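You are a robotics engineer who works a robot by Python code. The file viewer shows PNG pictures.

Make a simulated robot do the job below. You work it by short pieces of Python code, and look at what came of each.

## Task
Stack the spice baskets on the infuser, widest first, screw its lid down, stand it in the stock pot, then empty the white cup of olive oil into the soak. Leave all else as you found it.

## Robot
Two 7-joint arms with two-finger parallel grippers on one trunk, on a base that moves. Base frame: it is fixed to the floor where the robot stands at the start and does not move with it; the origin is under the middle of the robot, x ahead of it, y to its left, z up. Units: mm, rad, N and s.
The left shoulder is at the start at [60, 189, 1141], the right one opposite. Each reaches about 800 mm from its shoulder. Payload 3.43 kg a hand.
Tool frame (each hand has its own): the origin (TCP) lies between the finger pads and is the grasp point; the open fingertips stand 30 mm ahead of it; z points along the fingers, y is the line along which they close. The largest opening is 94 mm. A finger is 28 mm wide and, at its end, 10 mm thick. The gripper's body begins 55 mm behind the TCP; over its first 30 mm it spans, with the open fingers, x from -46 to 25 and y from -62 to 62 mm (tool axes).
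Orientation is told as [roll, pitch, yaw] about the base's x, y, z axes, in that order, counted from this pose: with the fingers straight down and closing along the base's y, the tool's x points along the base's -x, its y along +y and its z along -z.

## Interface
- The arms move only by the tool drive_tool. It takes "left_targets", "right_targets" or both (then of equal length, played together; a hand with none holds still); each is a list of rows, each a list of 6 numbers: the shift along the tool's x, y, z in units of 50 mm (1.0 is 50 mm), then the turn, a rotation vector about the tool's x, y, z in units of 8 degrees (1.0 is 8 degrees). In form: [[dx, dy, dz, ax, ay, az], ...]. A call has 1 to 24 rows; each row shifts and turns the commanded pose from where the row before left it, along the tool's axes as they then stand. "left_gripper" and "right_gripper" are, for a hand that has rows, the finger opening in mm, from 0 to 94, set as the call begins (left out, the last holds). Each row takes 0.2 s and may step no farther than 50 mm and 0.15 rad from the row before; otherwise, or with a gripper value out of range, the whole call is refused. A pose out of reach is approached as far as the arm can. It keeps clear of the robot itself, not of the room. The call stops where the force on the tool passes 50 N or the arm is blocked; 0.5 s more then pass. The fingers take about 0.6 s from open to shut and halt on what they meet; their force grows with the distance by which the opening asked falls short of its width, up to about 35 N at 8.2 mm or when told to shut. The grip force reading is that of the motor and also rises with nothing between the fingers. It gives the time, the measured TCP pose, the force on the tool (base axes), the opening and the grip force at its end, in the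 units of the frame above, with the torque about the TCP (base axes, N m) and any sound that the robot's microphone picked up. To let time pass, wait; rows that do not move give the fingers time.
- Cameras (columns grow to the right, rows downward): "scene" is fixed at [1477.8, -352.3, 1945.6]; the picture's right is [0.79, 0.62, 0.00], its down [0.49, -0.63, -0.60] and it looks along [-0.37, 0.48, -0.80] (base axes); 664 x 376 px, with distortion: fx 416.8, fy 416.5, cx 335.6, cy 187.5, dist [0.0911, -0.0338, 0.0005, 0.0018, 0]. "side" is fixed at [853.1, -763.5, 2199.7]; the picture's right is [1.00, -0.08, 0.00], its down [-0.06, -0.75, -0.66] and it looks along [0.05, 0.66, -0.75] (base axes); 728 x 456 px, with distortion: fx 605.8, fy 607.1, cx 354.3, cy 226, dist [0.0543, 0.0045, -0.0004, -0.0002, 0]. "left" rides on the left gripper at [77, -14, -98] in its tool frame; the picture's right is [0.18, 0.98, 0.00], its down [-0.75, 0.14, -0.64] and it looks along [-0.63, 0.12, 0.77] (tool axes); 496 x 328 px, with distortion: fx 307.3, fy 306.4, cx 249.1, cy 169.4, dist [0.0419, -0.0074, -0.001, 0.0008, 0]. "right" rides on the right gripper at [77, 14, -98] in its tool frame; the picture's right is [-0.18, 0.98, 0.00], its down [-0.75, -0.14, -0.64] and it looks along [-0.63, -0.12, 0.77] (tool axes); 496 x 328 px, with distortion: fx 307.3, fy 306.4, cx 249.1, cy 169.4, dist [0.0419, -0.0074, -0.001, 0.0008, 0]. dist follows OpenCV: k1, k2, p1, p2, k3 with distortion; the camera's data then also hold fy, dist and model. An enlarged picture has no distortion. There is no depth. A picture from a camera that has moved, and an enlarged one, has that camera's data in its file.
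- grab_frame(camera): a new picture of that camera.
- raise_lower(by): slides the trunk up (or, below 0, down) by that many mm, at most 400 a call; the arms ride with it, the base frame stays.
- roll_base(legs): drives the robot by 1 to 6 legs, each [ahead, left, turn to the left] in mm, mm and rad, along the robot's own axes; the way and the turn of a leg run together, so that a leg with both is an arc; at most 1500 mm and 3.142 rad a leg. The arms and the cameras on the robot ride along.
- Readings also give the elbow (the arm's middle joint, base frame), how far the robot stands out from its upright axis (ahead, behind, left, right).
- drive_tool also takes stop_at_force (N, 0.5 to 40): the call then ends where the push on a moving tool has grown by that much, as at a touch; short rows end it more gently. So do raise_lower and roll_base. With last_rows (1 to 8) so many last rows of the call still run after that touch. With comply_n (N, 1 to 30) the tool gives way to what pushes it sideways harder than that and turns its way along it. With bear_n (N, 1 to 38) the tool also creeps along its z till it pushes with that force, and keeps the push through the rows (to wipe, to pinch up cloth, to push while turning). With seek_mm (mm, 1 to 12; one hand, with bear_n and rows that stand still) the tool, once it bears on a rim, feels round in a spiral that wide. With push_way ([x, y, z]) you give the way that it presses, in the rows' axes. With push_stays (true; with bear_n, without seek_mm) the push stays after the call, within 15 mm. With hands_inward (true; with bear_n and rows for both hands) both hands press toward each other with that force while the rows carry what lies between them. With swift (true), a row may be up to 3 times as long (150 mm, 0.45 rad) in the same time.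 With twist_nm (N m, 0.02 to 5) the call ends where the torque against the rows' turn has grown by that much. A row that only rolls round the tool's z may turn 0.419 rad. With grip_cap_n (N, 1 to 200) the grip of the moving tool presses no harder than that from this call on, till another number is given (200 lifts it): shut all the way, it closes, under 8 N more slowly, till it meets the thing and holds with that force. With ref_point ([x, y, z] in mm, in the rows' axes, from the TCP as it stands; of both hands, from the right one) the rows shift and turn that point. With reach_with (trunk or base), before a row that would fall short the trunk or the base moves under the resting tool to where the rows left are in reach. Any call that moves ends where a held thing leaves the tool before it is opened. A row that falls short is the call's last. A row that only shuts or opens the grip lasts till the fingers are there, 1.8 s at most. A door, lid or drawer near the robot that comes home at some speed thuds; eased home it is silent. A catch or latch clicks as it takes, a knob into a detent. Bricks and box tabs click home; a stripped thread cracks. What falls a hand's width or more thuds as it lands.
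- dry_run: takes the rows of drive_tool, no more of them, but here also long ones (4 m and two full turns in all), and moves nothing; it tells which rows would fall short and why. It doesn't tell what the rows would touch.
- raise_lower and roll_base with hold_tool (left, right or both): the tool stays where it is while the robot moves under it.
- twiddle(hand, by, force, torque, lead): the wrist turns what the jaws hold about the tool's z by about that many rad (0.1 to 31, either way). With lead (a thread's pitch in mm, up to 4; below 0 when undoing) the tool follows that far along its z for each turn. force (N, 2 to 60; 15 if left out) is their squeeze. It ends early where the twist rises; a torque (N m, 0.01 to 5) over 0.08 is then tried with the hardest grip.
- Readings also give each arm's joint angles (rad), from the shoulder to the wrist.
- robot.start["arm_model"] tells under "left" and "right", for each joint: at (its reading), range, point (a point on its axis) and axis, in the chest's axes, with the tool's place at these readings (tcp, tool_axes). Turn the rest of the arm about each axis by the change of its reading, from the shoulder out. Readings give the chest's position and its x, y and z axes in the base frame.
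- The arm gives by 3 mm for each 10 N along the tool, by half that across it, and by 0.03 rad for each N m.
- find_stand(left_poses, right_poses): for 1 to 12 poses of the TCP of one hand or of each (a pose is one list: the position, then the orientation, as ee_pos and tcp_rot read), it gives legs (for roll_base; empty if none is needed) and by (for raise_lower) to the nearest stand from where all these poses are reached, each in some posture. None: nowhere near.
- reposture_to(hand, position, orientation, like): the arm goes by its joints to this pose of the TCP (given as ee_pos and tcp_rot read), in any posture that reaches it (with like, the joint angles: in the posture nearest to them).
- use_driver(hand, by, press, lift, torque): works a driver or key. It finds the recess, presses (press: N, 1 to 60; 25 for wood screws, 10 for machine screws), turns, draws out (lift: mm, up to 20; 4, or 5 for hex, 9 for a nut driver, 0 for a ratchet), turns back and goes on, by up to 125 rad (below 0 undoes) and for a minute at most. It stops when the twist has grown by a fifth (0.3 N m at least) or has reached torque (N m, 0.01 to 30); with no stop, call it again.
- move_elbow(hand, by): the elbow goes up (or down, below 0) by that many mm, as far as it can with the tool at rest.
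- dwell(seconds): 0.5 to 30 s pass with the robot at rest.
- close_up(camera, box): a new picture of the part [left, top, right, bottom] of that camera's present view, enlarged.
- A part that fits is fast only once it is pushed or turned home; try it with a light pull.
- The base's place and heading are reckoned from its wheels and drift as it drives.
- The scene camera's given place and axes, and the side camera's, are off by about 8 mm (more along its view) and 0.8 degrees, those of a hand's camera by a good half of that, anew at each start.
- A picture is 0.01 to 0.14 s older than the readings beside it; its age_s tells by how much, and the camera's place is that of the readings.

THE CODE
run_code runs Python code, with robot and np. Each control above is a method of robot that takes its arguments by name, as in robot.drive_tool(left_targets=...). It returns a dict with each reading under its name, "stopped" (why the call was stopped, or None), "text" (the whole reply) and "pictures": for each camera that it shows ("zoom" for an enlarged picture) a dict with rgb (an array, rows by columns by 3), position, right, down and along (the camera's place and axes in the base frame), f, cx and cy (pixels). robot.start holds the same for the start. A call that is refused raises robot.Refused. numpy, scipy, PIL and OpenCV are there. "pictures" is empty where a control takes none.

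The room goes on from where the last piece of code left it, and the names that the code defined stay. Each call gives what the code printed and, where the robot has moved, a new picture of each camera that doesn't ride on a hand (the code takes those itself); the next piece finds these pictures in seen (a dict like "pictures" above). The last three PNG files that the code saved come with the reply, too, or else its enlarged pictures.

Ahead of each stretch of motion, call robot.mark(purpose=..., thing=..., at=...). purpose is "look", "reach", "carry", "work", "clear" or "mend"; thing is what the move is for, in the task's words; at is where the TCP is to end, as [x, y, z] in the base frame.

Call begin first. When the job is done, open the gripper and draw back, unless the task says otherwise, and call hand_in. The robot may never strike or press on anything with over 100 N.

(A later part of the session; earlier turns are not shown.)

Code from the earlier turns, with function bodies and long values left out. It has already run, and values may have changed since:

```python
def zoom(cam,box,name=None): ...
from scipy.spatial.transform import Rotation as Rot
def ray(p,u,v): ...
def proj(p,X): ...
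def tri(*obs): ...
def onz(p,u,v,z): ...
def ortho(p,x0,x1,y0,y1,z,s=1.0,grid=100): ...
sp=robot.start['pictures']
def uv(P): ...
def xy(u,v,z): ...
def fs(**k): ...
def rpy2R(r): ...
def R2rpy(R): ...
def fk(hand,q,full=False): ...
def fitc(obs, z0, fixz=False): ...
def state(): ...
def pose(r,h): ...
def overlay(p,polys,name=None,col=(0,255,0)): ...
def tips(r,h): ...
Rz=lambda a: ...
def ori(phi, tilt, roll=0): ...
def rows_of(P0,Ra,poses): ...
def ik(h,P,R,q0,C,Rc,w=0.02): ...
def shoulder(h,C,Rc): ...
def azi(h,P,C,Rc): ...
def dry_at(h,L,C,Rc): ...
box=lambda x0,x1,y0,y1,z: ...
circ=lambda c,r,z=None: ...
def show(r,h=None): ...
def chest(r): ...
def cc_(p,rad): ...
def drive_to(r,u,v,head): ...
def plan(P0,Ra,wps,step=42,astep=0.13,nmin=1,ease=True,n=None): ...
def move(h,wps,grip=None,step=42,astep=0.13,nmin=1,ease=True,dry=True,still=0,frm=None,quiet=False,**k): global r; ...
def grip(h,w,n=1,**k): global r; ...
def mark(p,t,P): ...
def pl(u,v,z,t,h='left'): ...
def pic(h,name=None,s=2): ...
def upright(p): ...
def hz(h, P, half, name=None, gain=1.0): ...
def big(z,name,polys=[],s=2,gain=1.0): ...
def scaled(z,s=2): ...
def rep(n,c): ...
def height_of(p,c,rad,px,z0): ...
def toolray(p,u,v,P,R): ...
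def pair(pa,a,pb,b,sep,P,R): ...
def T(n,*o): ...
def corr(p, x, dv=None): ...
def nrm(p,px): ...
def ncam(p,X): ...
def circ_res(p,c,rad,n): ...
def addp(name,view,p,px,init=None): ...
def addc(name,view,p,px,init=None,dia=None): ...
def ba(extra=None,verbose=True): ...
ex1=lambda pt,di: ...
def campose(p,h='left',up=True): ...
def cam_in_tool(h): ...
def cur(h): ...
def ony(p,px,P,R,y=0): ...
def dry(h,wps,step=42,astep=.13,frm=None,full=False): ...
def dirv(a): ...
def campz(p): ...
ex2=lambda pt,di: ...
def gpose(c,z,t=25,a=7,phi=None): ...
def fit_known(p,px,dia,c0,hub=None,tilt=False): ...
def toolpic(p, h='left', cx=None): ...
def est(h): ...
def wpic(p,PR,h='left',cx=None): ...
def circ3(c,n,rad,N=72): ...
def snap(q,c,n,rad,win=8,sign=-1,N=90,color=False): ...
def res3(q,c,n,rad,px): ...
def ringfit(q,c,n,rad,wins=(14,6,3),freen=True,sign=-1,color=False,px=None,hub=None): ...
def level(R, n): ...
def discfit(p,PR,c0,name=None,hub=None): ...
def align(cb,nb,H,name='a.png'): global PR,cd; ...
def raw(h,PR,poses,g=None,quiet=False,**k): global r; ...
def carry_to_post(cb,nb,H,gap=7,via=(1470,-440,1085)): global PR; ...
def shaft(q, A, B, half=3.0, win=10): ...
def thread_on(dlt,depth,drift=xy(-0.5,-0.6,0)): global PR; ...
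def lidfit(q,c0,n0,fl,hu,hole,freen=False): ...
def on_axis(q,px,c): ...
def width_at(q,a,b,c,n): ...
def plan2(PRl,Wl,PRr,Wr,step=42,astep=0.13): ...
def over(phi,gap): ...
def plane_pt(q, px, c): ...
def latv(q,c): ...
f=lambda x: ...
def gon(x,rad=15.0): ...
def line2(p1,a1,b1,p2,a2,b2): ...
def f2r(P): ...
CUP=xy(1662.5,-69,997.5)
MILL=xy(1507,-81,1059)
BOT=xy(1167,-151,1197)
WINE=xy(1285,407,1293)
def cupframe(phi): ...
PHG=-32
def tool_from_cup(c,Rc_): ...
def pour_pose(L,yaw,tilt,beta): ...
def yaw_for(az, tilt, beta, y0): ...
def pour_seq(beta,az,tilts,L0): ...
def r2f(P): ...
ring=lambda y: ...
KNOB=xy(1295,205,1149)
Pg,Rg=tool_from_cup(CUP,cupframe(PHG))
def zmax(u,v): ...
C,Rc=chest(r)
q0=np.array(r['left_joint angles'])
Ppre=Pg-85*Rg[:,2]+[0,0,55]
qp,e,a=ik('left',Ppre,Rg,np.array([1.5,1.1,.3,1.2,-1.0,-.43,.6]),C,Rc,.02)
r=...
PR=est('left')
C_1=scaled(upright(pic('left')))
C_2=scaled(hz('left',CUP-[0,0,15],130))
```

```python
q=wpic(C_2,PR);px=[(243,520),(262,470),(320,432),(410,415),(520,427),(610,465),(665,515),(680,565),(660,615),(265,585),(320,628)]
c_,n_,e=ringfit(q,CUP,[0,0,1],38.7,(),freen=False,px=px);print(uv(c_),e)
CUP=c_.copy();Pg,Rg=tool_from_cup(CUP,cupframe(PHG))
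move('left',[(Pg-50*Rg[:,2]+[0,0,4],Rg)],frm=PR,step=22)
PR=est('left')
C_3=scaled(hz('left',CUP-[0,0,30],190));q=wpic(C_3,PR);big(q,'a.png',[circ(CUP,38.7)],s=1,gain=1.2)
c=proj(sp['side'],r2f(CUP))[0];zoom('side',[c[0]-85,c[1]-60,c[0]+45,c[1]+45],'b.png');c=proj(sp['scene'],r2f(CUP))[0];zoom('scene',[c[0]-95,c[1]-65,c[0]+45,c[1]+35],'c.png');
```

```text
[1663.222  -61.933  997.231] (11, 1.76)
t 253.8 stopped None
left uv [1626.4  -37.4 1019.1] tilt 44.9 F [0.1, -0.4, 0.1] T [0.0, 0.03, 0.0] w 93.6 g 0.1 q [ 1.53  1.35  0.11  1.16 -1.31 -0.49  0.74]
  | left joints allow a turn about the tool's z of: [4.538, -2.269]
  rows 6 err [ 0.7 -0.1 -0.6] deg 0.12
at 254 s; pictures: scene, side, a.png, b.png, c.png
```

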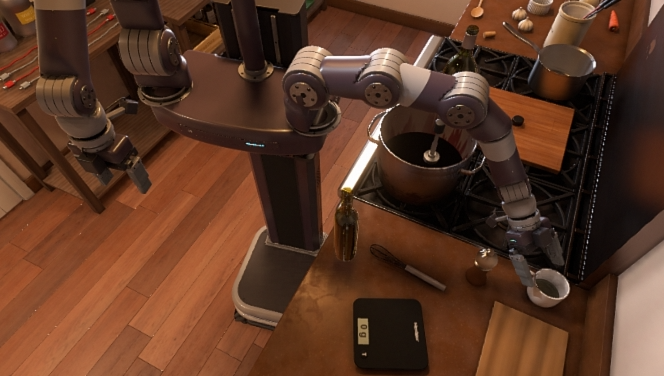

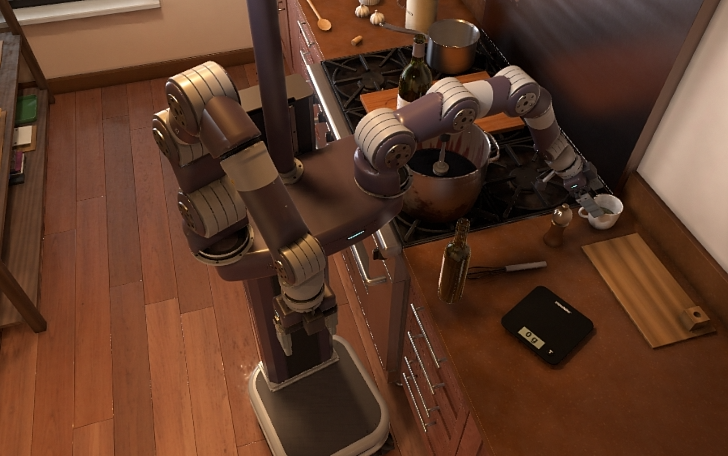

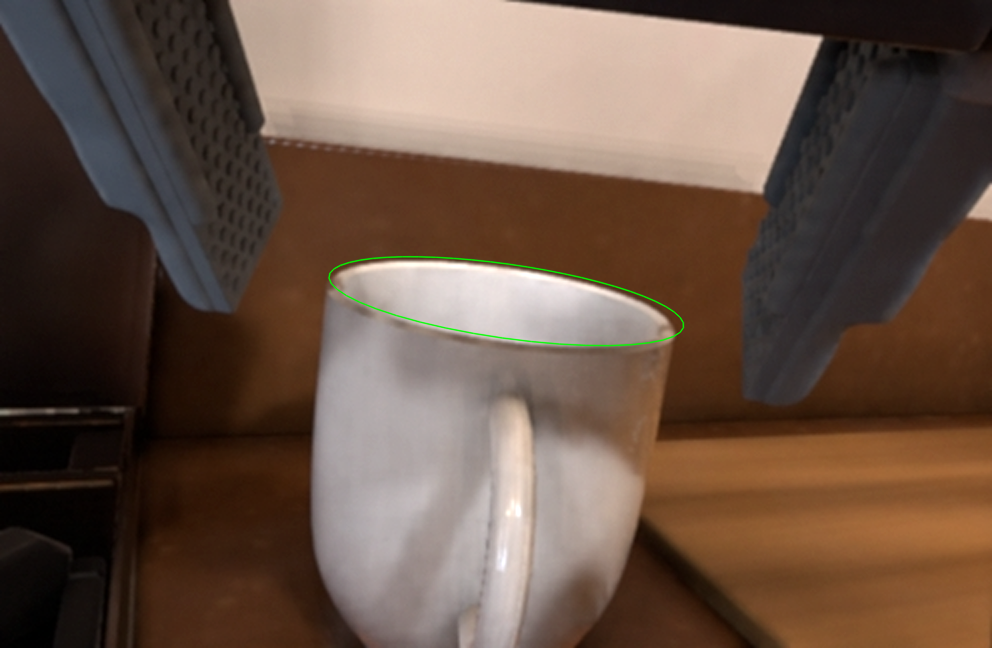

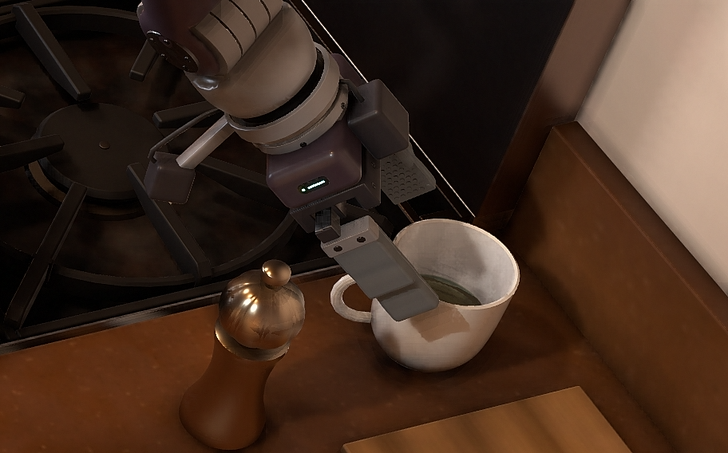

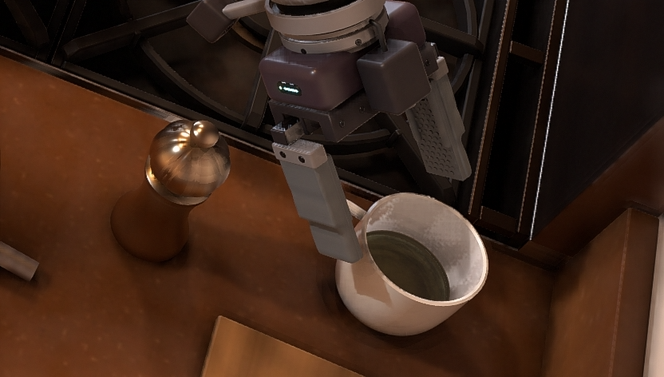

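```python
c_,n_,e=ringfit(q,CUP,[0,0,1],38.4,(),freen=False,px=[(329,287),(350,269),(420,260),(520,267),(610,289),(660,313),(677,335),(630,348),(530,345),(420,328),(355,307)]);print(uv(c_),e,uv(c_-CUP))
CUP=c_.copy();AG=1;DG=24;Pg_c=np.array([-AG,0,-DG])
Pg,Rg=tool_from_cup(CUP,cupframe(PHG))
move('left',[(Pg,Rg)],frm=PR,step=14,stop_at_force=None) if 0 else move('left',[(Pg,Rg)],frm=PR,step=14)
PR=est('left')
C_4=scaled(hz('left',CUP-[0,0,30],220));q=wpic(C_4,PR);big(q,'a.png',[circ(CUP,38.4)],s=1,gain=1.2)
c=proj(sp['side'],r2f(CUP))[0];zoom('side',[c[0]-85,c[1]-60,c[0]+45,c[1]+45],'b.png');c=proj(sp['scene'],r2f(CUP))[0];zoom('scene',[c[0]-95,c[1]-65,c[0]+45,c[1]+35],'c.png');
```

```text
[1664.329  -61.983  995.837] (11, 1.11) [ 1.108 -0.049 -1.394]
t 255.5 stopped None
left uv [1662.4  -61.4  972.9] tilt 44.9 F [-0.4, 0.6, 0.0] T [0.06, -0.01, 0.02] w 93.6 g 0.0 q [ 1.48  1.71 -0.09  0.83 -1.62 -0.44  1.15]
  | left joints allow a turn about the tool's z of: [4.712, -1.745]
  rows 7 err [0.3 1.6 1.1] deg 0.14
at 255 s; pictures: scene, side, a.png, b.png, c.png
```

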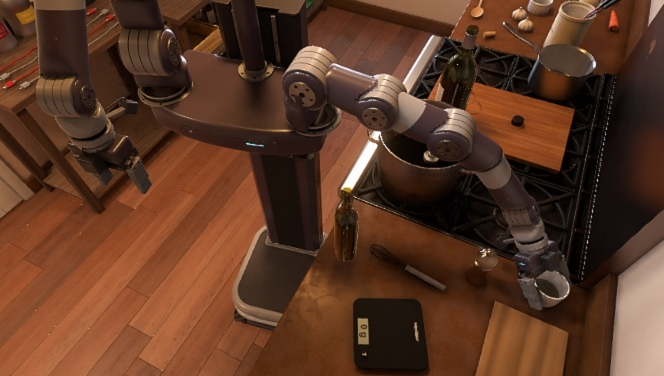

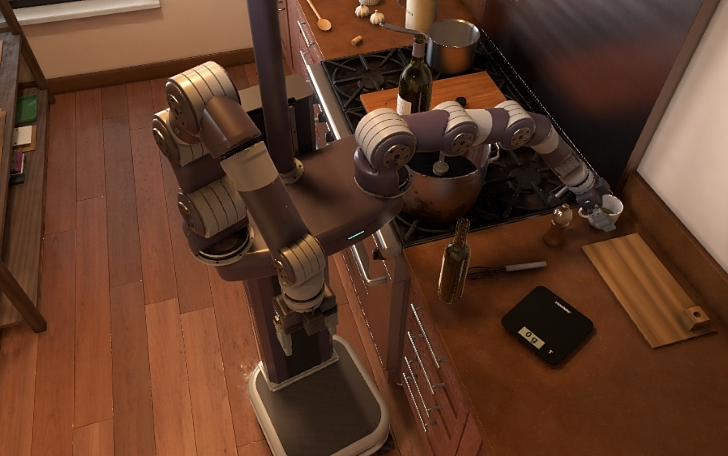

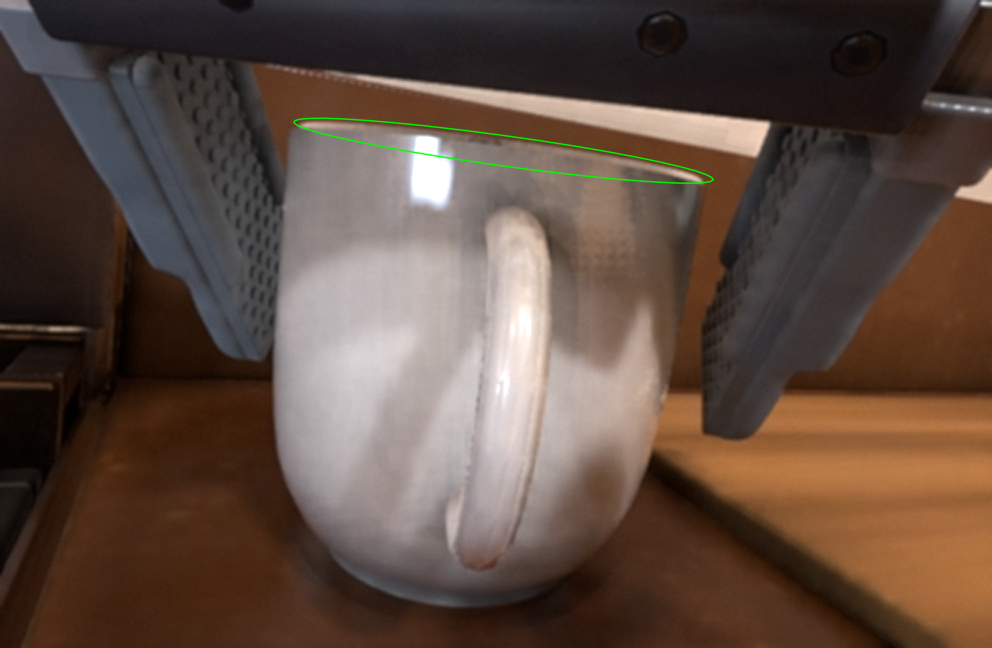

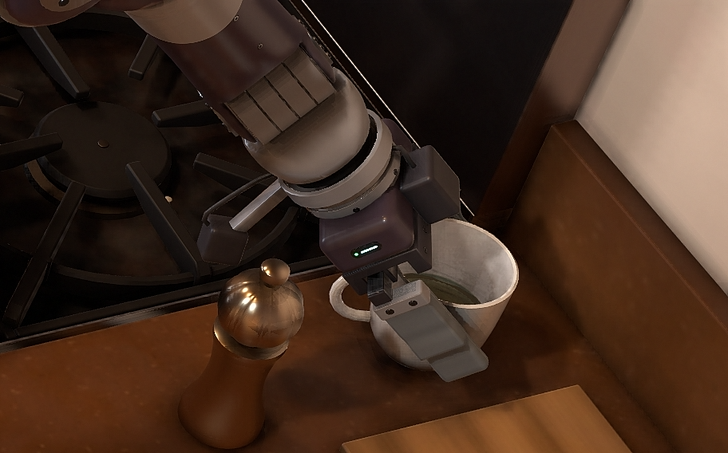

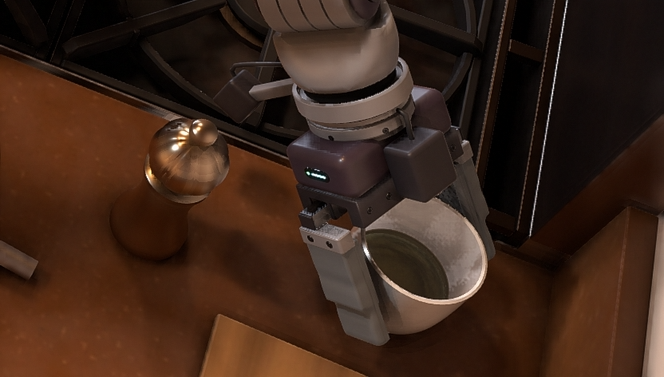

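```python
raw('left',PR,[(PR[0]+PR[1]@[0,1.0,0],PR[1])]*1,g=82,quiet=True)
grip('left',0,2)
PR=est('left');PCG=PR
C_5=scaled(hz('left',CUP-[0,0,30],220));q=wpic(C_5,PR);big(q,'a.png',[circ(CUP,38.4)],s=1,gain=1.2)
C,Rc=chest(r)
PO=xy(1271,181,0)   # middle of the pot as the hand camera saw it
def model_pts(P,R):
    pts=[P+R@[x,y,z] for x in(-14,14) for y in(-58,58) for z in(30,-55)]+[P+R@[x,y,z] for x in(-46,25) for y in(-40,40) for z in(-70,-110)]+[P+R@(np.array([80,-14,-102])+20*np.array(d)) for d in np.vstack([np.eye(3),-np.eye(3)])]
    pts+=[P+R@[45*np.cos(t),45*np.sin(t),z] for z in(-130,-170,-205,-240) for t in np.arange(0,6.28,.785)]
    return np.array(pts)
def cup_pts(c,Rc_): return np.array([c+Rc_@[rad*np.cos(t),rad*np.sin(t),z] for rad,z in[(38.5,0),(39,-45),(34,-66),(24,-78)] for t in np.arange(0,6.28,.39)]+[c+Rc_@[-66,-17,-30],c+Rc_@[-55,-14,-10],c+Rc_@[-55,-14,-52]])
def clear(X):
    d=np.linalg.norm(X[:,:2]-PO[:2],axis=1);rim=np.min(np.hypot(d-131,np.maximum(X[:,2]-1122,0)))
    cyl=lambda c,rad:np.min(np.hypot(np.maximum(np.linalg.norm(X[:,:2]-c[:2],axis=1)-rad,0),np.maximum(X[:,2]-c[2],0)))
    return np.array([rim,cyl(KNOB,15),cyl(MILL,28),cyl(BOT,30),cyl(WINE,38)]).round(0)
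for beta in [35,-35]:
    print('beta',beta);q_=np.array(r['left_joint angles'])
    L0=PO+(xy(-18,-22,1168) if beta>0 else xy(-50,-25,1168))
    seq=pour_seq(beta,lambda t:95,[0,15,30,45,60,75,90,105,120,130],L0)
    cw=[(CUP+[0,0,60],cupframe(PHG)),(CUP+xy(-45,35,160),cupframe(-18)),(xy(1500,80,1245),cupframe(22)),(xy(1380,140,1255),cupframe(65))]+[(c,R_) for t,y,c,R_ in seq]
    for k,(c,R_) in enumerate(cw):
        P_,Rt=tool_from_cup(c,R_);q_,e,a=ik('left',P_,Rt,q_,C,Rc,.01);print(k,uv(c).round(0),q_.round(2),round(e),clear(np.vstack([model_pts(P_,Rt),cup_pts(c,R_)])))
    print(robot.dry_run(left_targets=rows_of(*PR,[tool_from_cup(*a) for a in cw]))['text'])
```

```text
t 256.8 stopped None
left uv [1664.2  -60.2  972.8] tilt 45.0 F [1.3, 0.0, 2.2] T [-0.05, -0.04, -0.04] w 81.5 g 33.0 q [ 1.48  1.71 -0.09  0.82 -1.62 -0.44  1.14]
  | left joints allow a turn about the tool's z of: [4.712, -1.745]
beta 35
0 [1664.  -62. 1056.] [ 1.47  1.48 -0.05  1.04 -1.55 -0.43  1.07] 0 [137. 240.  38. 327. 373.]
1 [1619.  -27. 1156.] [ 1.49  0.91  0.28  1.41 -0.97 -0.34  0.65] 0 [142. 232.  69. 283. 342.]
2 [1500.   80. 1245.] [ 1.54  0.51  0.18  2.06  0.43 -0.42 -0.22] 0 [103. 180. 154. 234. 289.]
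3 [1380.  140. 1255.] [ 1.5   0.44  0.12  2.29  1.33 -0.67 -0.41] 0 [ 55.  61. 233. 199. 184.]
4 [1278.  130. 1248.] [ 1.42  0.42  0.13  2.4   1.81 -0.82 -0.27] 0 [ 73.  44. 250. 166. 200.]
5 [1282.  136. 1255.] [ 1.55  0.35  0.06  2.39  1.99 -0.65 -0.31] 0 [ 77.  48. 261. 204. 195.]
6 [1285.  150. 1256.] [ 1.68  0.34  0.03  2.33  2.2  -0.55 -0.2 ] 0 [ 85.  43. 276. 229. 167.]
7 [1279.  167. 1252.] [ 1.78  0.33  0.07  2.28  2.21 -0.52  0.32] 0 [ 95.  34. 295. 251. 131.]
8 [1267.  172. 1241.] [ 1.77  0.24  0.27  2.22  1.95 -0.57  1.09] 0 [ 99.  30. 304. 243. 117.]
9 [1258.  167. 1226.] [ 1.67  0.18  0.51  2.16  1.7  -0.73  1.74] 0 [ 99.  25. 303. 221. 124.]
10 [1253.  159. 1206.] [ 1.54  0.23  0.69  2.09  1.61 -0.95  2.2 ] 0 [ 85.  12. 288. 167. 131.]
11 [1249.  150. 1205.] [ 1.42  0.31  0.79  2.02  1.65 -1.19  2.47] 0 [ 69.  10. 269. 115. 140.]
12 [1247.  141. 1201.] [ 1.32  0.45  0.86  1.9   1.72 -1.41  2.69] 0 [ 49.  20. 236.  76. 152.]
13 [1245.  136. 1197.] [ 1.28  0.55  0.91  1.81  1.77 -1.56  2.82] 0 [ 32.  27. 212.  58. 162.]
every row is in reach
beta -35
0 [1664.  -62. 1056.] [ 1.47  1.48 -0.05  1.04 -1.55 -0.43  1.07] 0 [137. 240.  38. 327. 373.]
1 [1619.  -27. 1156.] [ 1.49  0.91  0.28  1.41 -0.97 -0.34  0.65] 0 [142. 232.  69. 283. 342.]
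2 [1500.   80. 1245.] [ 1.54  0.51  0.18  2.06  0.43 -0.42 -0.22] 0 [103. 180. 154. 234. 289.]
3 [1380.  140. 1255.] [ 1.5   0.44  0.12  2.29  1.33 -0.67 -0.41] 0 [ 55.  61. 233. 199. 184.]
4 [1202.  123. 1248.] [ 1.4   0.2   0.35  2.56  1.68 -0.79 -0.04] 0 [ 51.  75. 303. 119. 213.]
5 [1196.  129. 1255.] [ 1.58 -0.02  0.39  2.56  1.79 -0.6  -0.65] 0 [ 59.  84. 330. 124. 217.]
6 [1191.  142. 1256.] [ 1.81 -0.11  0.38  2.56  1.91 -0.45 -1.47] 0 [ 60.  96. 344. 166. 208.]
7 [1194.  160. 1252.] [ 1.96 -0.04  0.31  2.56  1.83 -0.39 -2.15] 0 [ 59. 103. 361. 215. 174.]
8 [1205.  167. 1241.] [ 1.91  0.02  0.35  2.52  1.57 -0.49 -2.35] 0 [ 57.  85. 368. 226. 145.]
9 [1214.  163. 1226.] [ 1.74  0.11  0.46  2.46  1.42 -0.71 -2.32] 0 [ 51.  70. 351. 202. 140.]
10 [1221.  156. 1206.] [ 1.56  0.28  0.57  2.38  1.44 -0.96 -2.26] 0 [ 44.  55. 329. 145. 145.]
11 [1226.  148. 1205.] [ 1.4   0.43  0.6   2.3   1.57 -1.18 -2.29] 0 [ 50.  55. 299.  95. 157.]
12 [1230.  139. 1201.] [ 1.29  0.62  0.62  2.18  1.71 -1.38 -2.33] 0 [ 45.  55. 264.  53. 167.]
13 [1233.  135. 1197.] [ 1.25  0.75  0.63  2.09  1.79 -1.51 -2.37] 0 [ 35.  55. 236.  39. 174.]
every row is in reach
at 257 s; pictures: scene, side, a.png
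```

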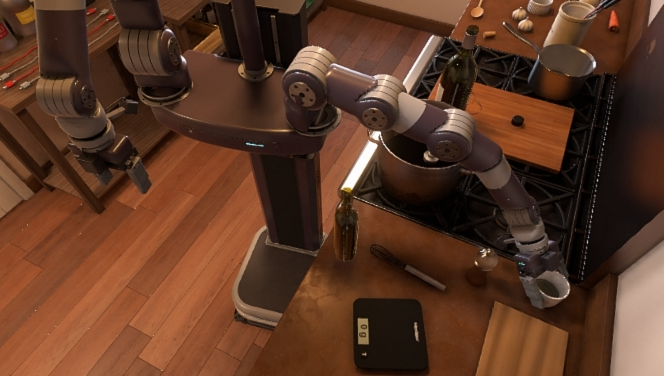

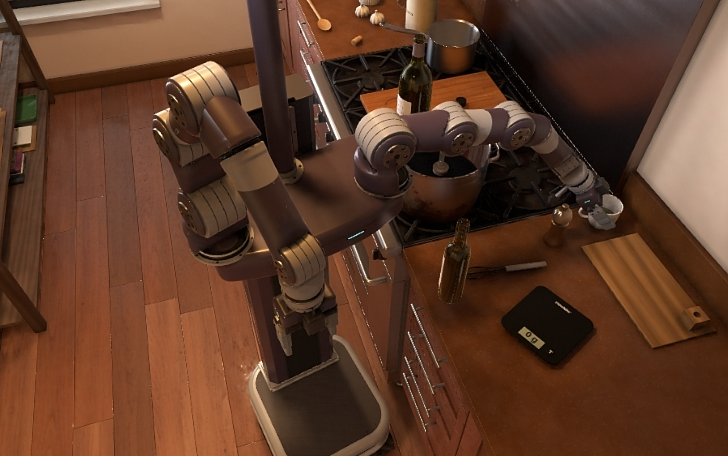

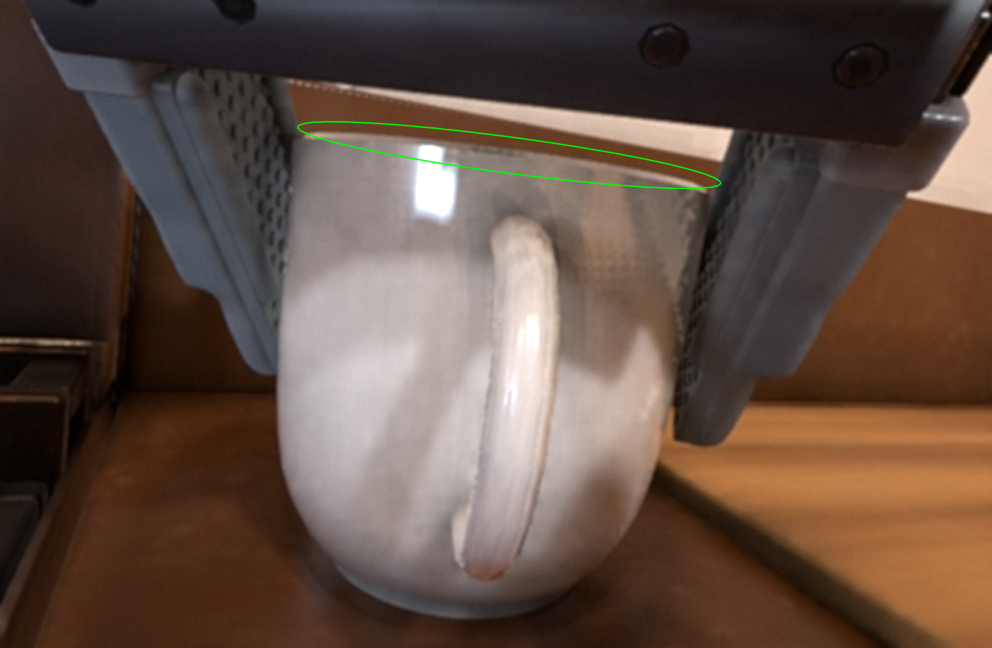

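```python
Rcup0=cupframe(PHG);Pg_c=Rcup0.T@(PR[0]-CUP);Rg_c=Rcup0.T@PR[1];print(Pg_c)
beta=-35;L0=xy(1230,150,1166);AZ=108
seq=pour_seq(beta,lambda t:AZ,[0,15,30,45,60,75,90,105,122],L0)
q_=np.array(r['left_joint angles'])
cw=[(CUP+xy(-2,1,55),cupframe(PHG)),(CUP+xy(-45,35,160),cupframe(-16)),(xy(1500,80,1243),cupframe(24)),(xy(1350,125,1250),cupframe(72)),seq[0][2:]]
for k,(c,R_) in enumerate(cw+[s[2:] for s in seq[1:]]):
    P_,Rt=tool_from_cup(c,R_);q_,e,a=ik('left',P_,Rt,q_,C,Rc,.01);print(k,uv(c).round(0),q_.round(2),round(e),clear(np.vstack([model_pts(P_,Rt),cup_pts(c,R_)])))
print([(t,round(y+beta)) for t,y,_,_ in seq])
t=robot.dry_run(left_targets=rows_of(*PR,[tool_from_cup(*a) for a in cw+[s[2:] for s in seq[1:]]]))['text'];print(t)
assert 'every' in t
# the cup's frame is interpolated, so that it stays level on the way
def cup_move(cps,start,step=34,astep=.125,**k):
    global r,PR
    ps=[tool_from_cup(c,R_) for c,R_ in plan(*start,cps,step,astep)];rows=rows_of(*tool_from_cup(*start),ps)
    t=robot.dry_run(left_targets=rows[:24])['text'];assert 'every' in t,t
    for i in range(0,len(rows),24): r=robot.drive_tool(left_targets=rows[i:i+24],**k)
    show(r,'left');PR=est('left');print(len(rows),'err',uv(PR[0]-ps[-1][0]).round(1),np.degrees(Rot.from_matrix(PR[1]@ps[-1][1].T).as_rotvec()).round(1))
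mark('carry','white cup of olive oil',tool_from_cup(*cw[-1])[0])
cup_move(cw[:1],(CUP,Rcup0),step=20)
C_6=scaled(hz('left',cw[0][0]-[0,0,30],220));q=wpic(C_6,PR);big(q,'a.png',[circ(cw[0][0],38.4)],s=1,gain=1.2)
print(len(plan(*cw[0],cw[1:],34,.125)))
```

```text
[ -0.794   1.215 -24.117]
0 [1662.  -61. 1051.] [ 1.48  1.49 -0.04  1.03 -1.54 -0.43  1.05] 0 [134. 237.  39. 326. 371.]
1 [1619.  -27. 1156.] [ 1.48  0.88  0.34  1.38 -0.9  -0.32  0.61] 0 [144. 233.  68. 280. 345.]
2 [1500.   80. 1243.] [ 1.53  0.51  0.21  2.04  0.51 -0.43 -0.27] 0 [101. 178. 152. 233. 289.]
3 [1350.  125. 1250.] [ 1.43  0.41  0.16  2.33  1.47 -0.73 -0.34] 0 [ 51.  59. 234. 175. 197.]
4 [1219.  113. 1246.] [ 1.39  0.37  0.18  2.48  2.   -0.83 -0.15] 0 [ 51.  68. 268. 139. 210.]
5 [1212.  118. 1253.] [ 1.52  0.22  0.14  2.56  2.06 -0.66 -0.64] 0 [ 59.  78. 312. 130. 223.]
6 [1204.  130. 1254.] [ 1.7   0.07  0.21  2.56  2.13 -0.54 -1.35] 0 [ 60.  90. 326. 145. 216.]
7 [1203.  147. 1250.] [ 1.84  0.08  0.2   2.56  2.06 -0.49 -2.04] 0 [ 58.  99. 345. 195. 192.]
8 [1212.  157. 1239.] [ 1.81  0.17  0.2   2.53  1.87 -0.57 -2.32] 0 [ 57.  83. 351. 214. 157.]
9 [1222.  156. 1224.] [ 1.67  0.3   0.25  2.47  1.74 -0.75 -2.35] 0 [ 51.  66. 332. 199. 147.]
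10 [1230.  150. 1204.] [ 1.53  0.47  0.31  2.38  1.74 -0.95 -2.34] 0 [ 45.  51. 302. 157. 150.]
11 [1237.  143. 1203.] [ 1.41  0.63  0.31  2.29  1.84 -1.16 -2.41] 0 [ 52.  51. 263. 120. 159.]
12 [1244.  135. 1198.] [ 1.32  0.82  0.32  2.16  1.94 -1.4  -2.49] 0 [ 44.  50. 209.  90. 171.]
[(0, 73), (15, 61), (30, 38), (45, 6), (60, -20), (75, -35), (90, -42), (105, -46), (122, -48)]
every row is in reach
t 258.3 stopped None
left uv [1661.8  -60.2 1026.3] tilt 44.9 F [0.4, -0.3, -2.2] T [0.05, 0.02, 0.0] w 81.5 g 32.6 q [ 1.48  1.48 -0.03  1.03 -1.54 -0.44  1.05]
  | left joints allow a turn about the tool's z of: [4.712, -1.92]
5 err [-0.7 -0.9 -0.9] [ 0.   0.2 -0.1]
23
at 258 s; pictures: scene, side, a.png
```

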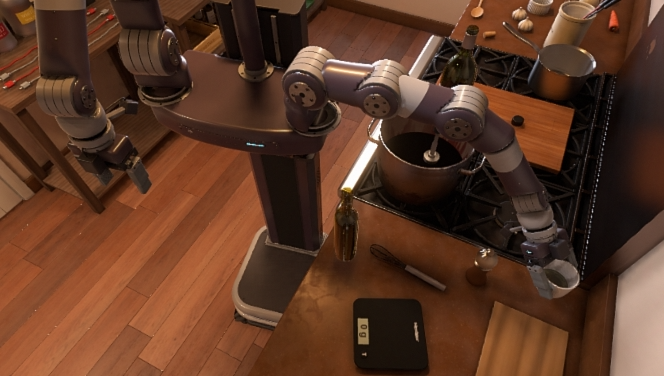

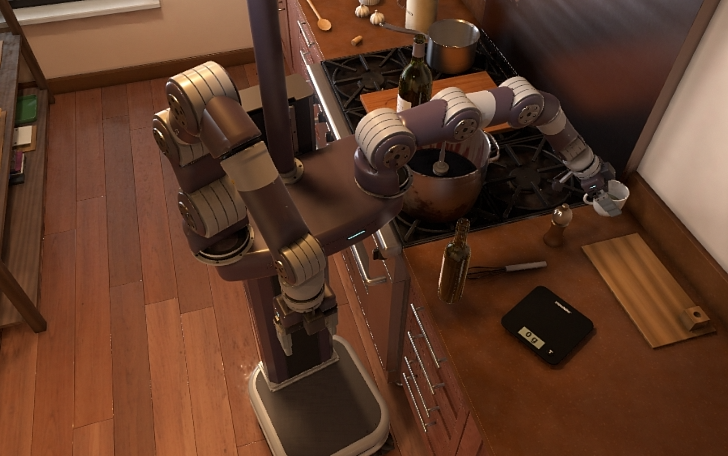

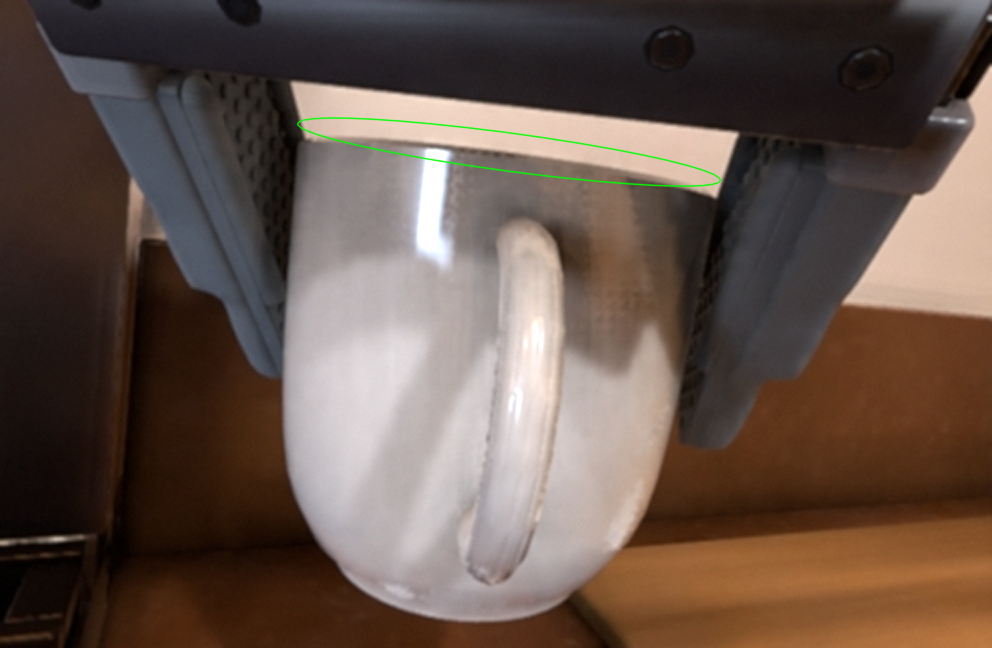

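```python
cup_move(cw[1:],cw[0])
r2=robot.dwell(seconds=1.0);print('mean force',r2['left_ft_force'],r2['left_torque']);Ffull=np.array(r2['left_ft_force']);r=r2
a=zoom('side',[350,60,530,220]);b=zoom('scene',[330,40,510,210])
c0=seq[0][2]
overlay(a,[circ(r2f(c0),38)],'a.png');overlay(b,[circ(r2f(c0),38)],'b.png');pic('left','c.png');
```

```text
t 263.4 stopped None
left uv [1216.7  111.5 1222.5] tilt 44.9 F [0.4, 0.6, -3.2] T [-0.01, 0.03, -0.01] w 81.5 g 32.3 q [ 1.39  0.19  0.4   2.34  2.07 -0.87 -0.26]
  | left joints allow a turn about the tool's z of: [2.793, -3.491]
23 err [-0.6 -1.6  0.4] [-0.2  0.1  0.1]
mean force [0.5, 0.9, -2.0] [0.03, 0.04, -0.03]
at 264 s; pictures: scene, side, a.png, b.png, c.png
```

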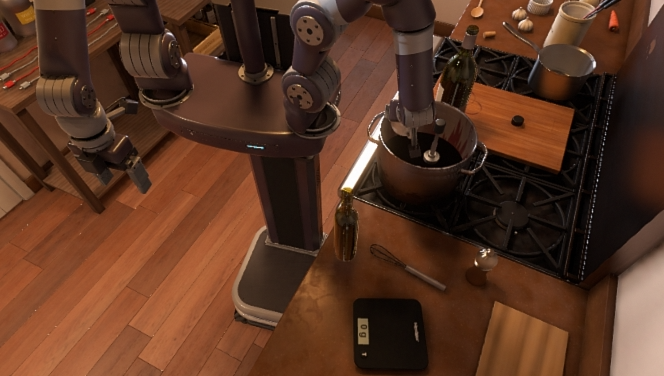

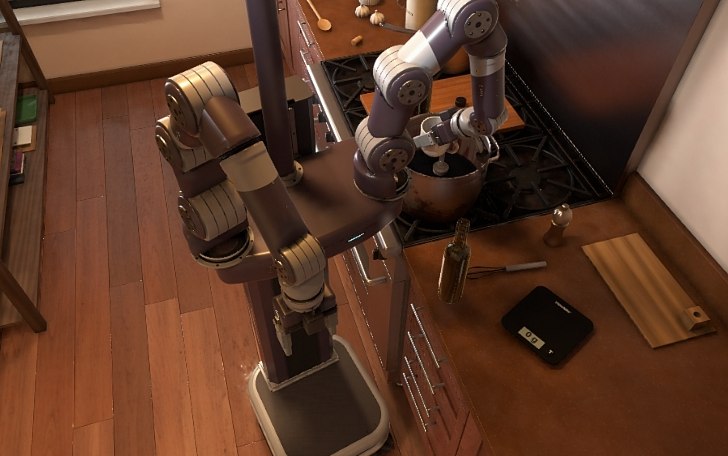

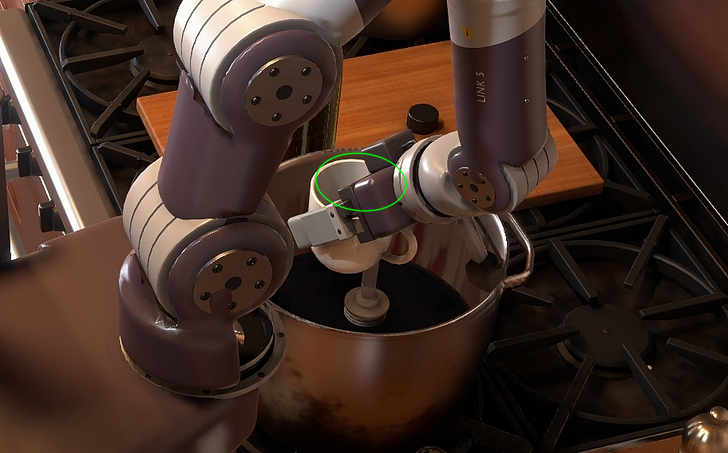

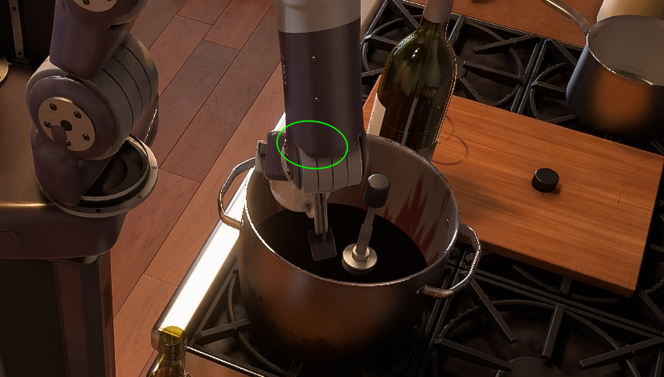

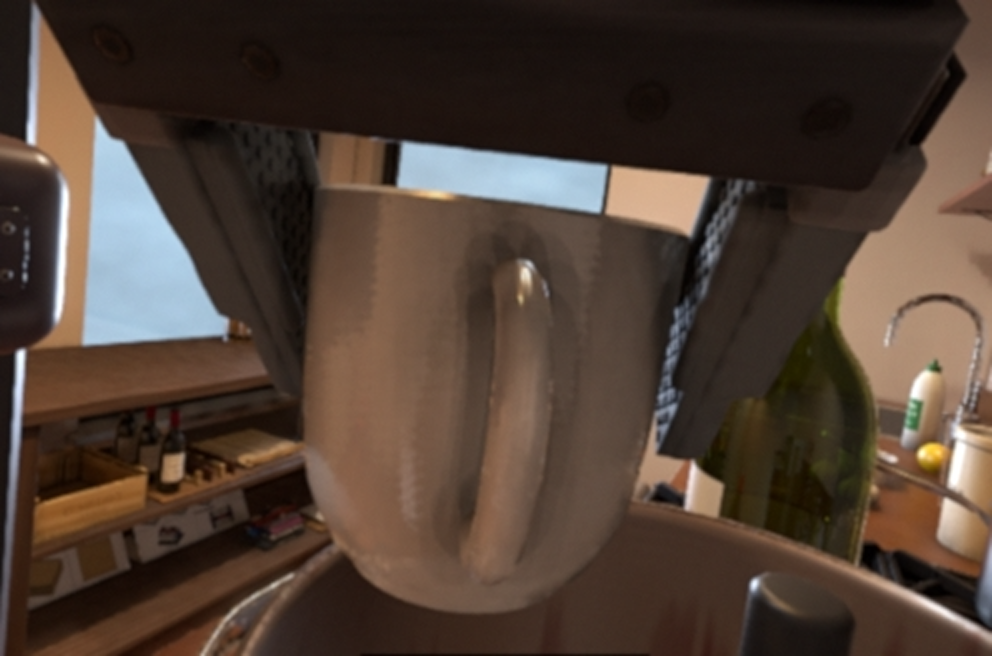

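```python
def pour_rows(t0,t1,dt,astep=.12):
    ts=np.arange(0,130.01,.25);S=pour_seq(beta,lambda t:AZ,ts,L0);ps=[tool_from_cup(c,R_) for t,y,c,R_ in S]
    i=int(t0*4);j=int(t1*4);sg=1 if j>i else -1;out=[];last=i
    for k in range(i+sg,j+sg,sg):
        if k==j or abs(k+sg-last)>dt*4 or Rot.from_matrix(ps[last][1].T@ps[k+sg][1]).magnitude()>astep: out.append(ps[k]);last=k
    return rows_of(*ps[i],out),out[-1]
def run_rows(rows,end,**k):
    global r,PR
    t=robot.dry_run(left_targets=rows)['text'];assert 'every' in t,t
    r=robot.drive_tool(left_targets=rows,**k);show(r,'left');PR=est('left');print(len(rows),'err',uv(PR[0]-end[0]).round(1),np.degrees(Rot.from_matrix(PR[1]@end[1].T).as_rotvec()).round(1))
def look():
    a=zoom('side',[370,80,510,215],'a.png');b=zoom('scene',[350,70,490,200],'b.png');pic('left','c.png')
rows,end=pour_rows(0,60,4);print(len(rows))
mark('work','empty the white cup of olive oil into the soak',pour_rows(60,122,3)[1][0])
run_rows(rows,end);look()
```

```text
18
t 268.4 stopped None
left uv [1191.5  163.6 1229.5] tilt 31.3 F [0.5, 0.5, -1.3] T [-0.05, 0.01, 0.0] w 81.5 g 32.8 q [ 1.81  0.06  0.28  2.47  2.   -0.6  -2.48]
  | left joints allow a turn about the tool's z of: [0.524, -5.585]
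18 err [-0.7 -1.7  0.5] [-0.1  0.2  0.2]
at 269 s; pictures: scene, side, a.png, b.png, c.png
```

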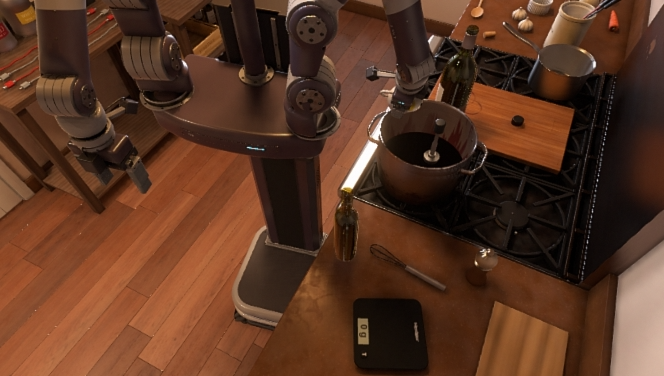

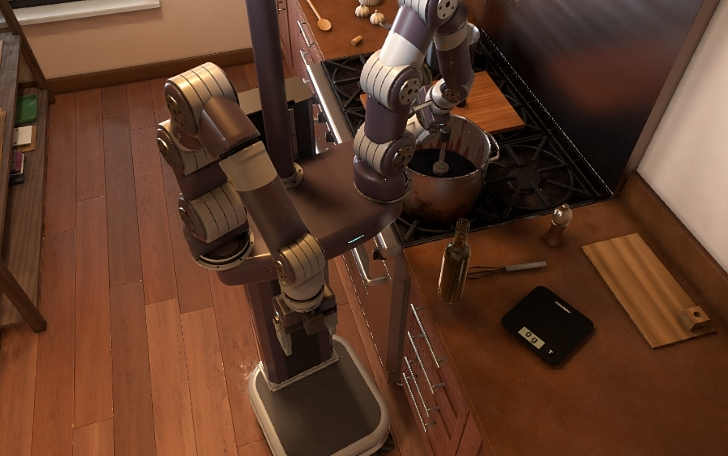

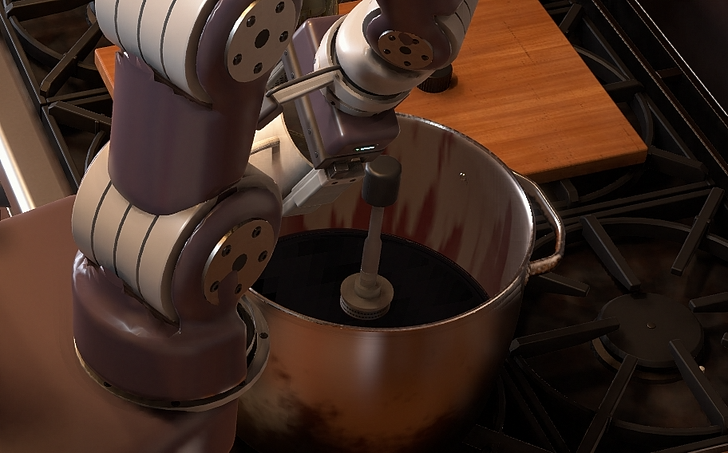

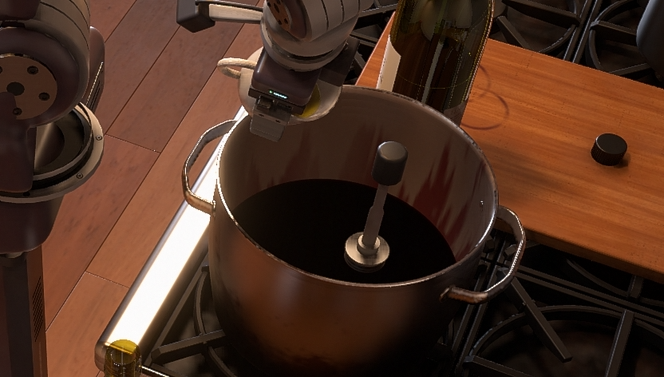

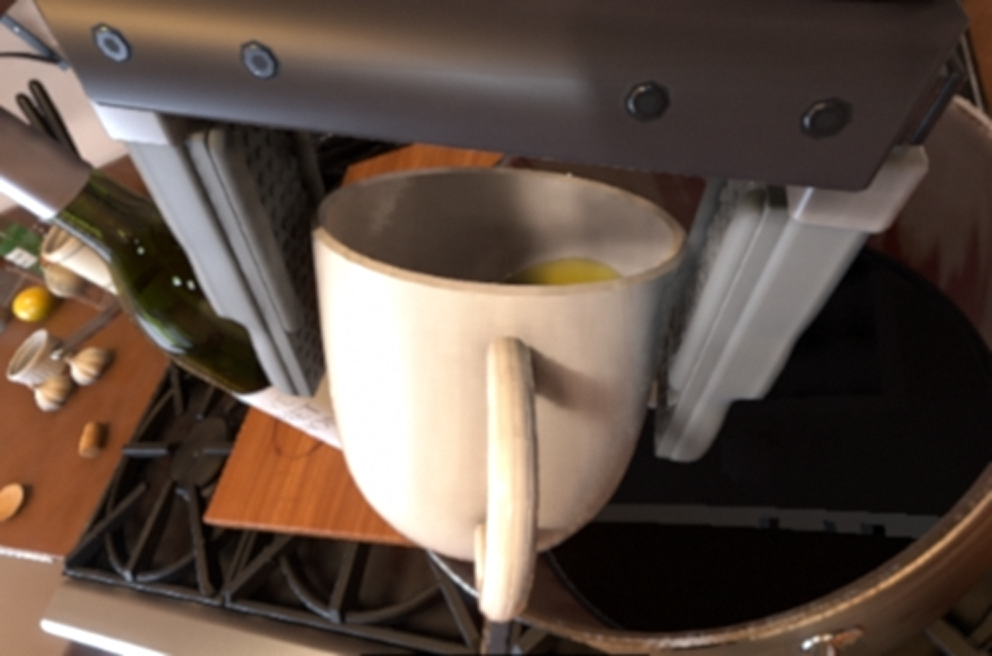

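```python
import inspect
look()
p=pic('left');q=toolpic(scaled(upright(p)))
px=[(314,220),(340,186),(420,169),(500,167),(590,180),(660,207),(685,238),(660,273),(590,289),(510,294),(420,284),(350,260)]
c0=-Rg_c.T@Pg_c;n0=Rg_c.T@[0,0,1.]
print('nominal',c0,n0)
for a in(10,25,40):
    Rr=Rot.from_rotvec([0,np.radians(a),0]).as_matrix()
    c,n,e=ringfit(q,Rr@c0,Rr@n0,38.4,wins=(),px=px);print(a,c.round(1),n.round(3),e,np.degrees(np.arccos(n@n0)))
overlay(q,[circ3(c,n,38.4)],'c.png')
```

```text
nominal [-17.634  -1.15  -16.476] [-0.708  0.003 -0.706]
10 [-12.2  -0.1  -8.7] [-0.887  0.102 -0.451] (12, 0.73) 18.807627665160624
25 [-12.2  -0.1  -8.7] [-0.887  0.102 -0.451] (12, 0.73) 18.80776762659734
40 [-12.2  -0.1  -8.7] [-0.887  0.102 -0.451] (12, 0.73) 18.80794423354369
at 269 s; pictures: a.png, b.png, c.png
```

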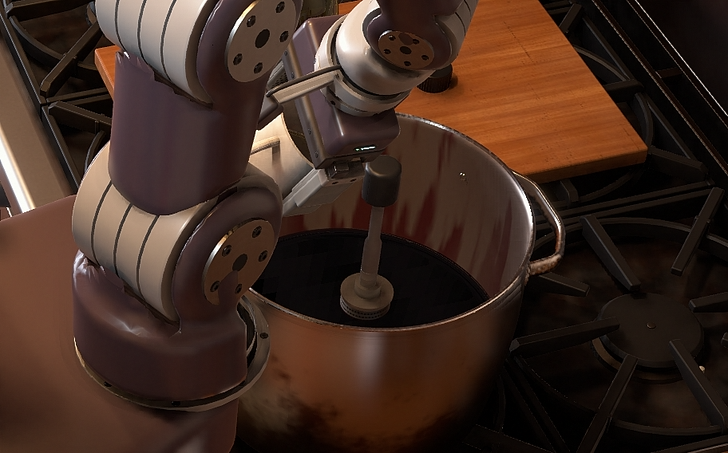

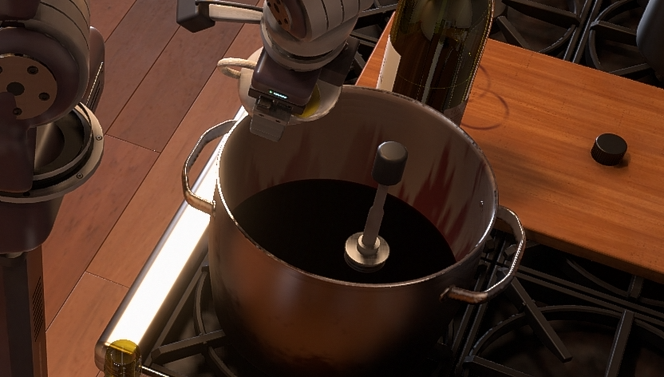

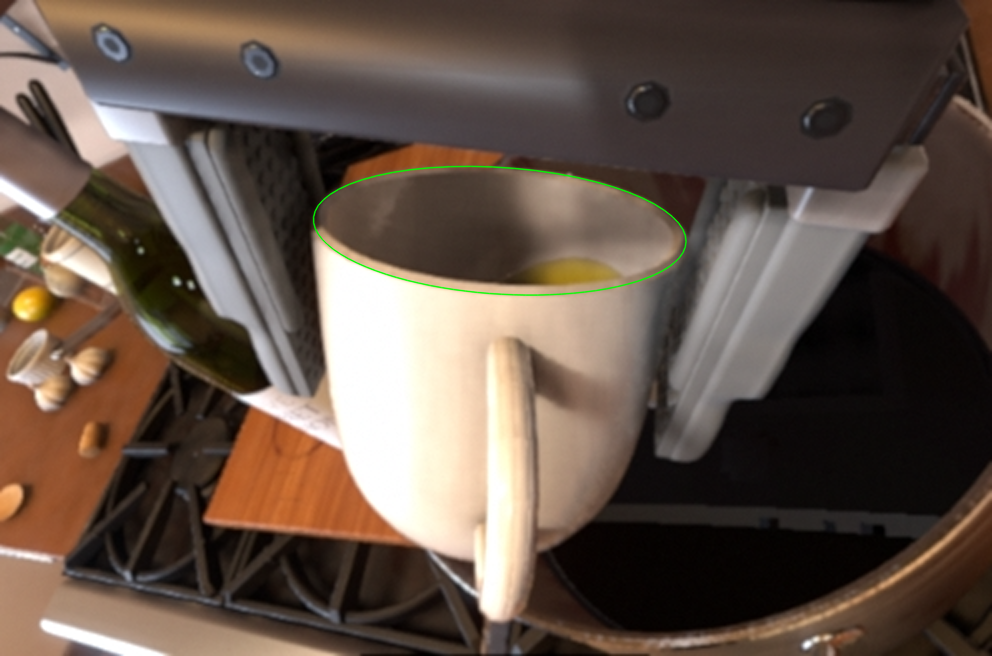

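```python
for a in(-10,-25,-40):
    Rr=Rot.from_rotvec([0,np.radians(a),0]).as_matrix()
    c,n,e=ringfit(q,Rr@c0,Rr@n0,38.4,wins=(),px=px);print(a,c.round(1),n.round(3),e,np.degrees(np.arccos(n@n0)))
c,n,e=ringfit(q,c,n,38.4,wins=(4,2));print(c.round(1),n.round(3),e,np.degrees(np.arccos(n@n0)))
PR=est('left');P,R=PR
nw=R@n;cw_=P+R@c
print('true tilt',np.degrees(np.arccos(nw[2])),'az',np.degrees(np.arctan2(nw[1],nw[0]))-11.5,uv(cw_))
nw0=R@n0;print('nom tilt',np.degrees(np.arccos(nw0[2])),'az',np.degrees(np.arctan2(nw0[1],nw0[0]))-11.5)
print('gravity in tool',R.T@[0,0,-1])
overlay(q,[circ3(c,n,38.4),circ3(c-45*n,n,39),circ3(c-66*n,n,34)],'c.png')
z=zoom('scene',[385,70,440,125],'b.png')
```

```text
-10 [-17.1   0.3 -14. ] [-0.378  0.017 -0.926] (12, 0.72) 22.86435823130141
-25 [-17.1   0.3 -14. ] [-0.378  0.017 -0.926] (12, 0.72) 22.86450688400519
-40 [-17.1   0.3 -14. ] [-0.378  0.017 -0.926] (12, 0.72) 22.86467022721338
[-17.1  -0.  -14. ] [-0.376  0.01  -0.927] (41, 0.31) 22.98326632983121
true tilt 42.24572986939413 az -38.89761674579681 [1210.546  157.22  1238.105]
nom tilt 60.13241871273965 az -20.11512585516497
gravity in tool [-0.152 -0.496  0.855]
at 269 s; pictures: c.png, b.png
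```

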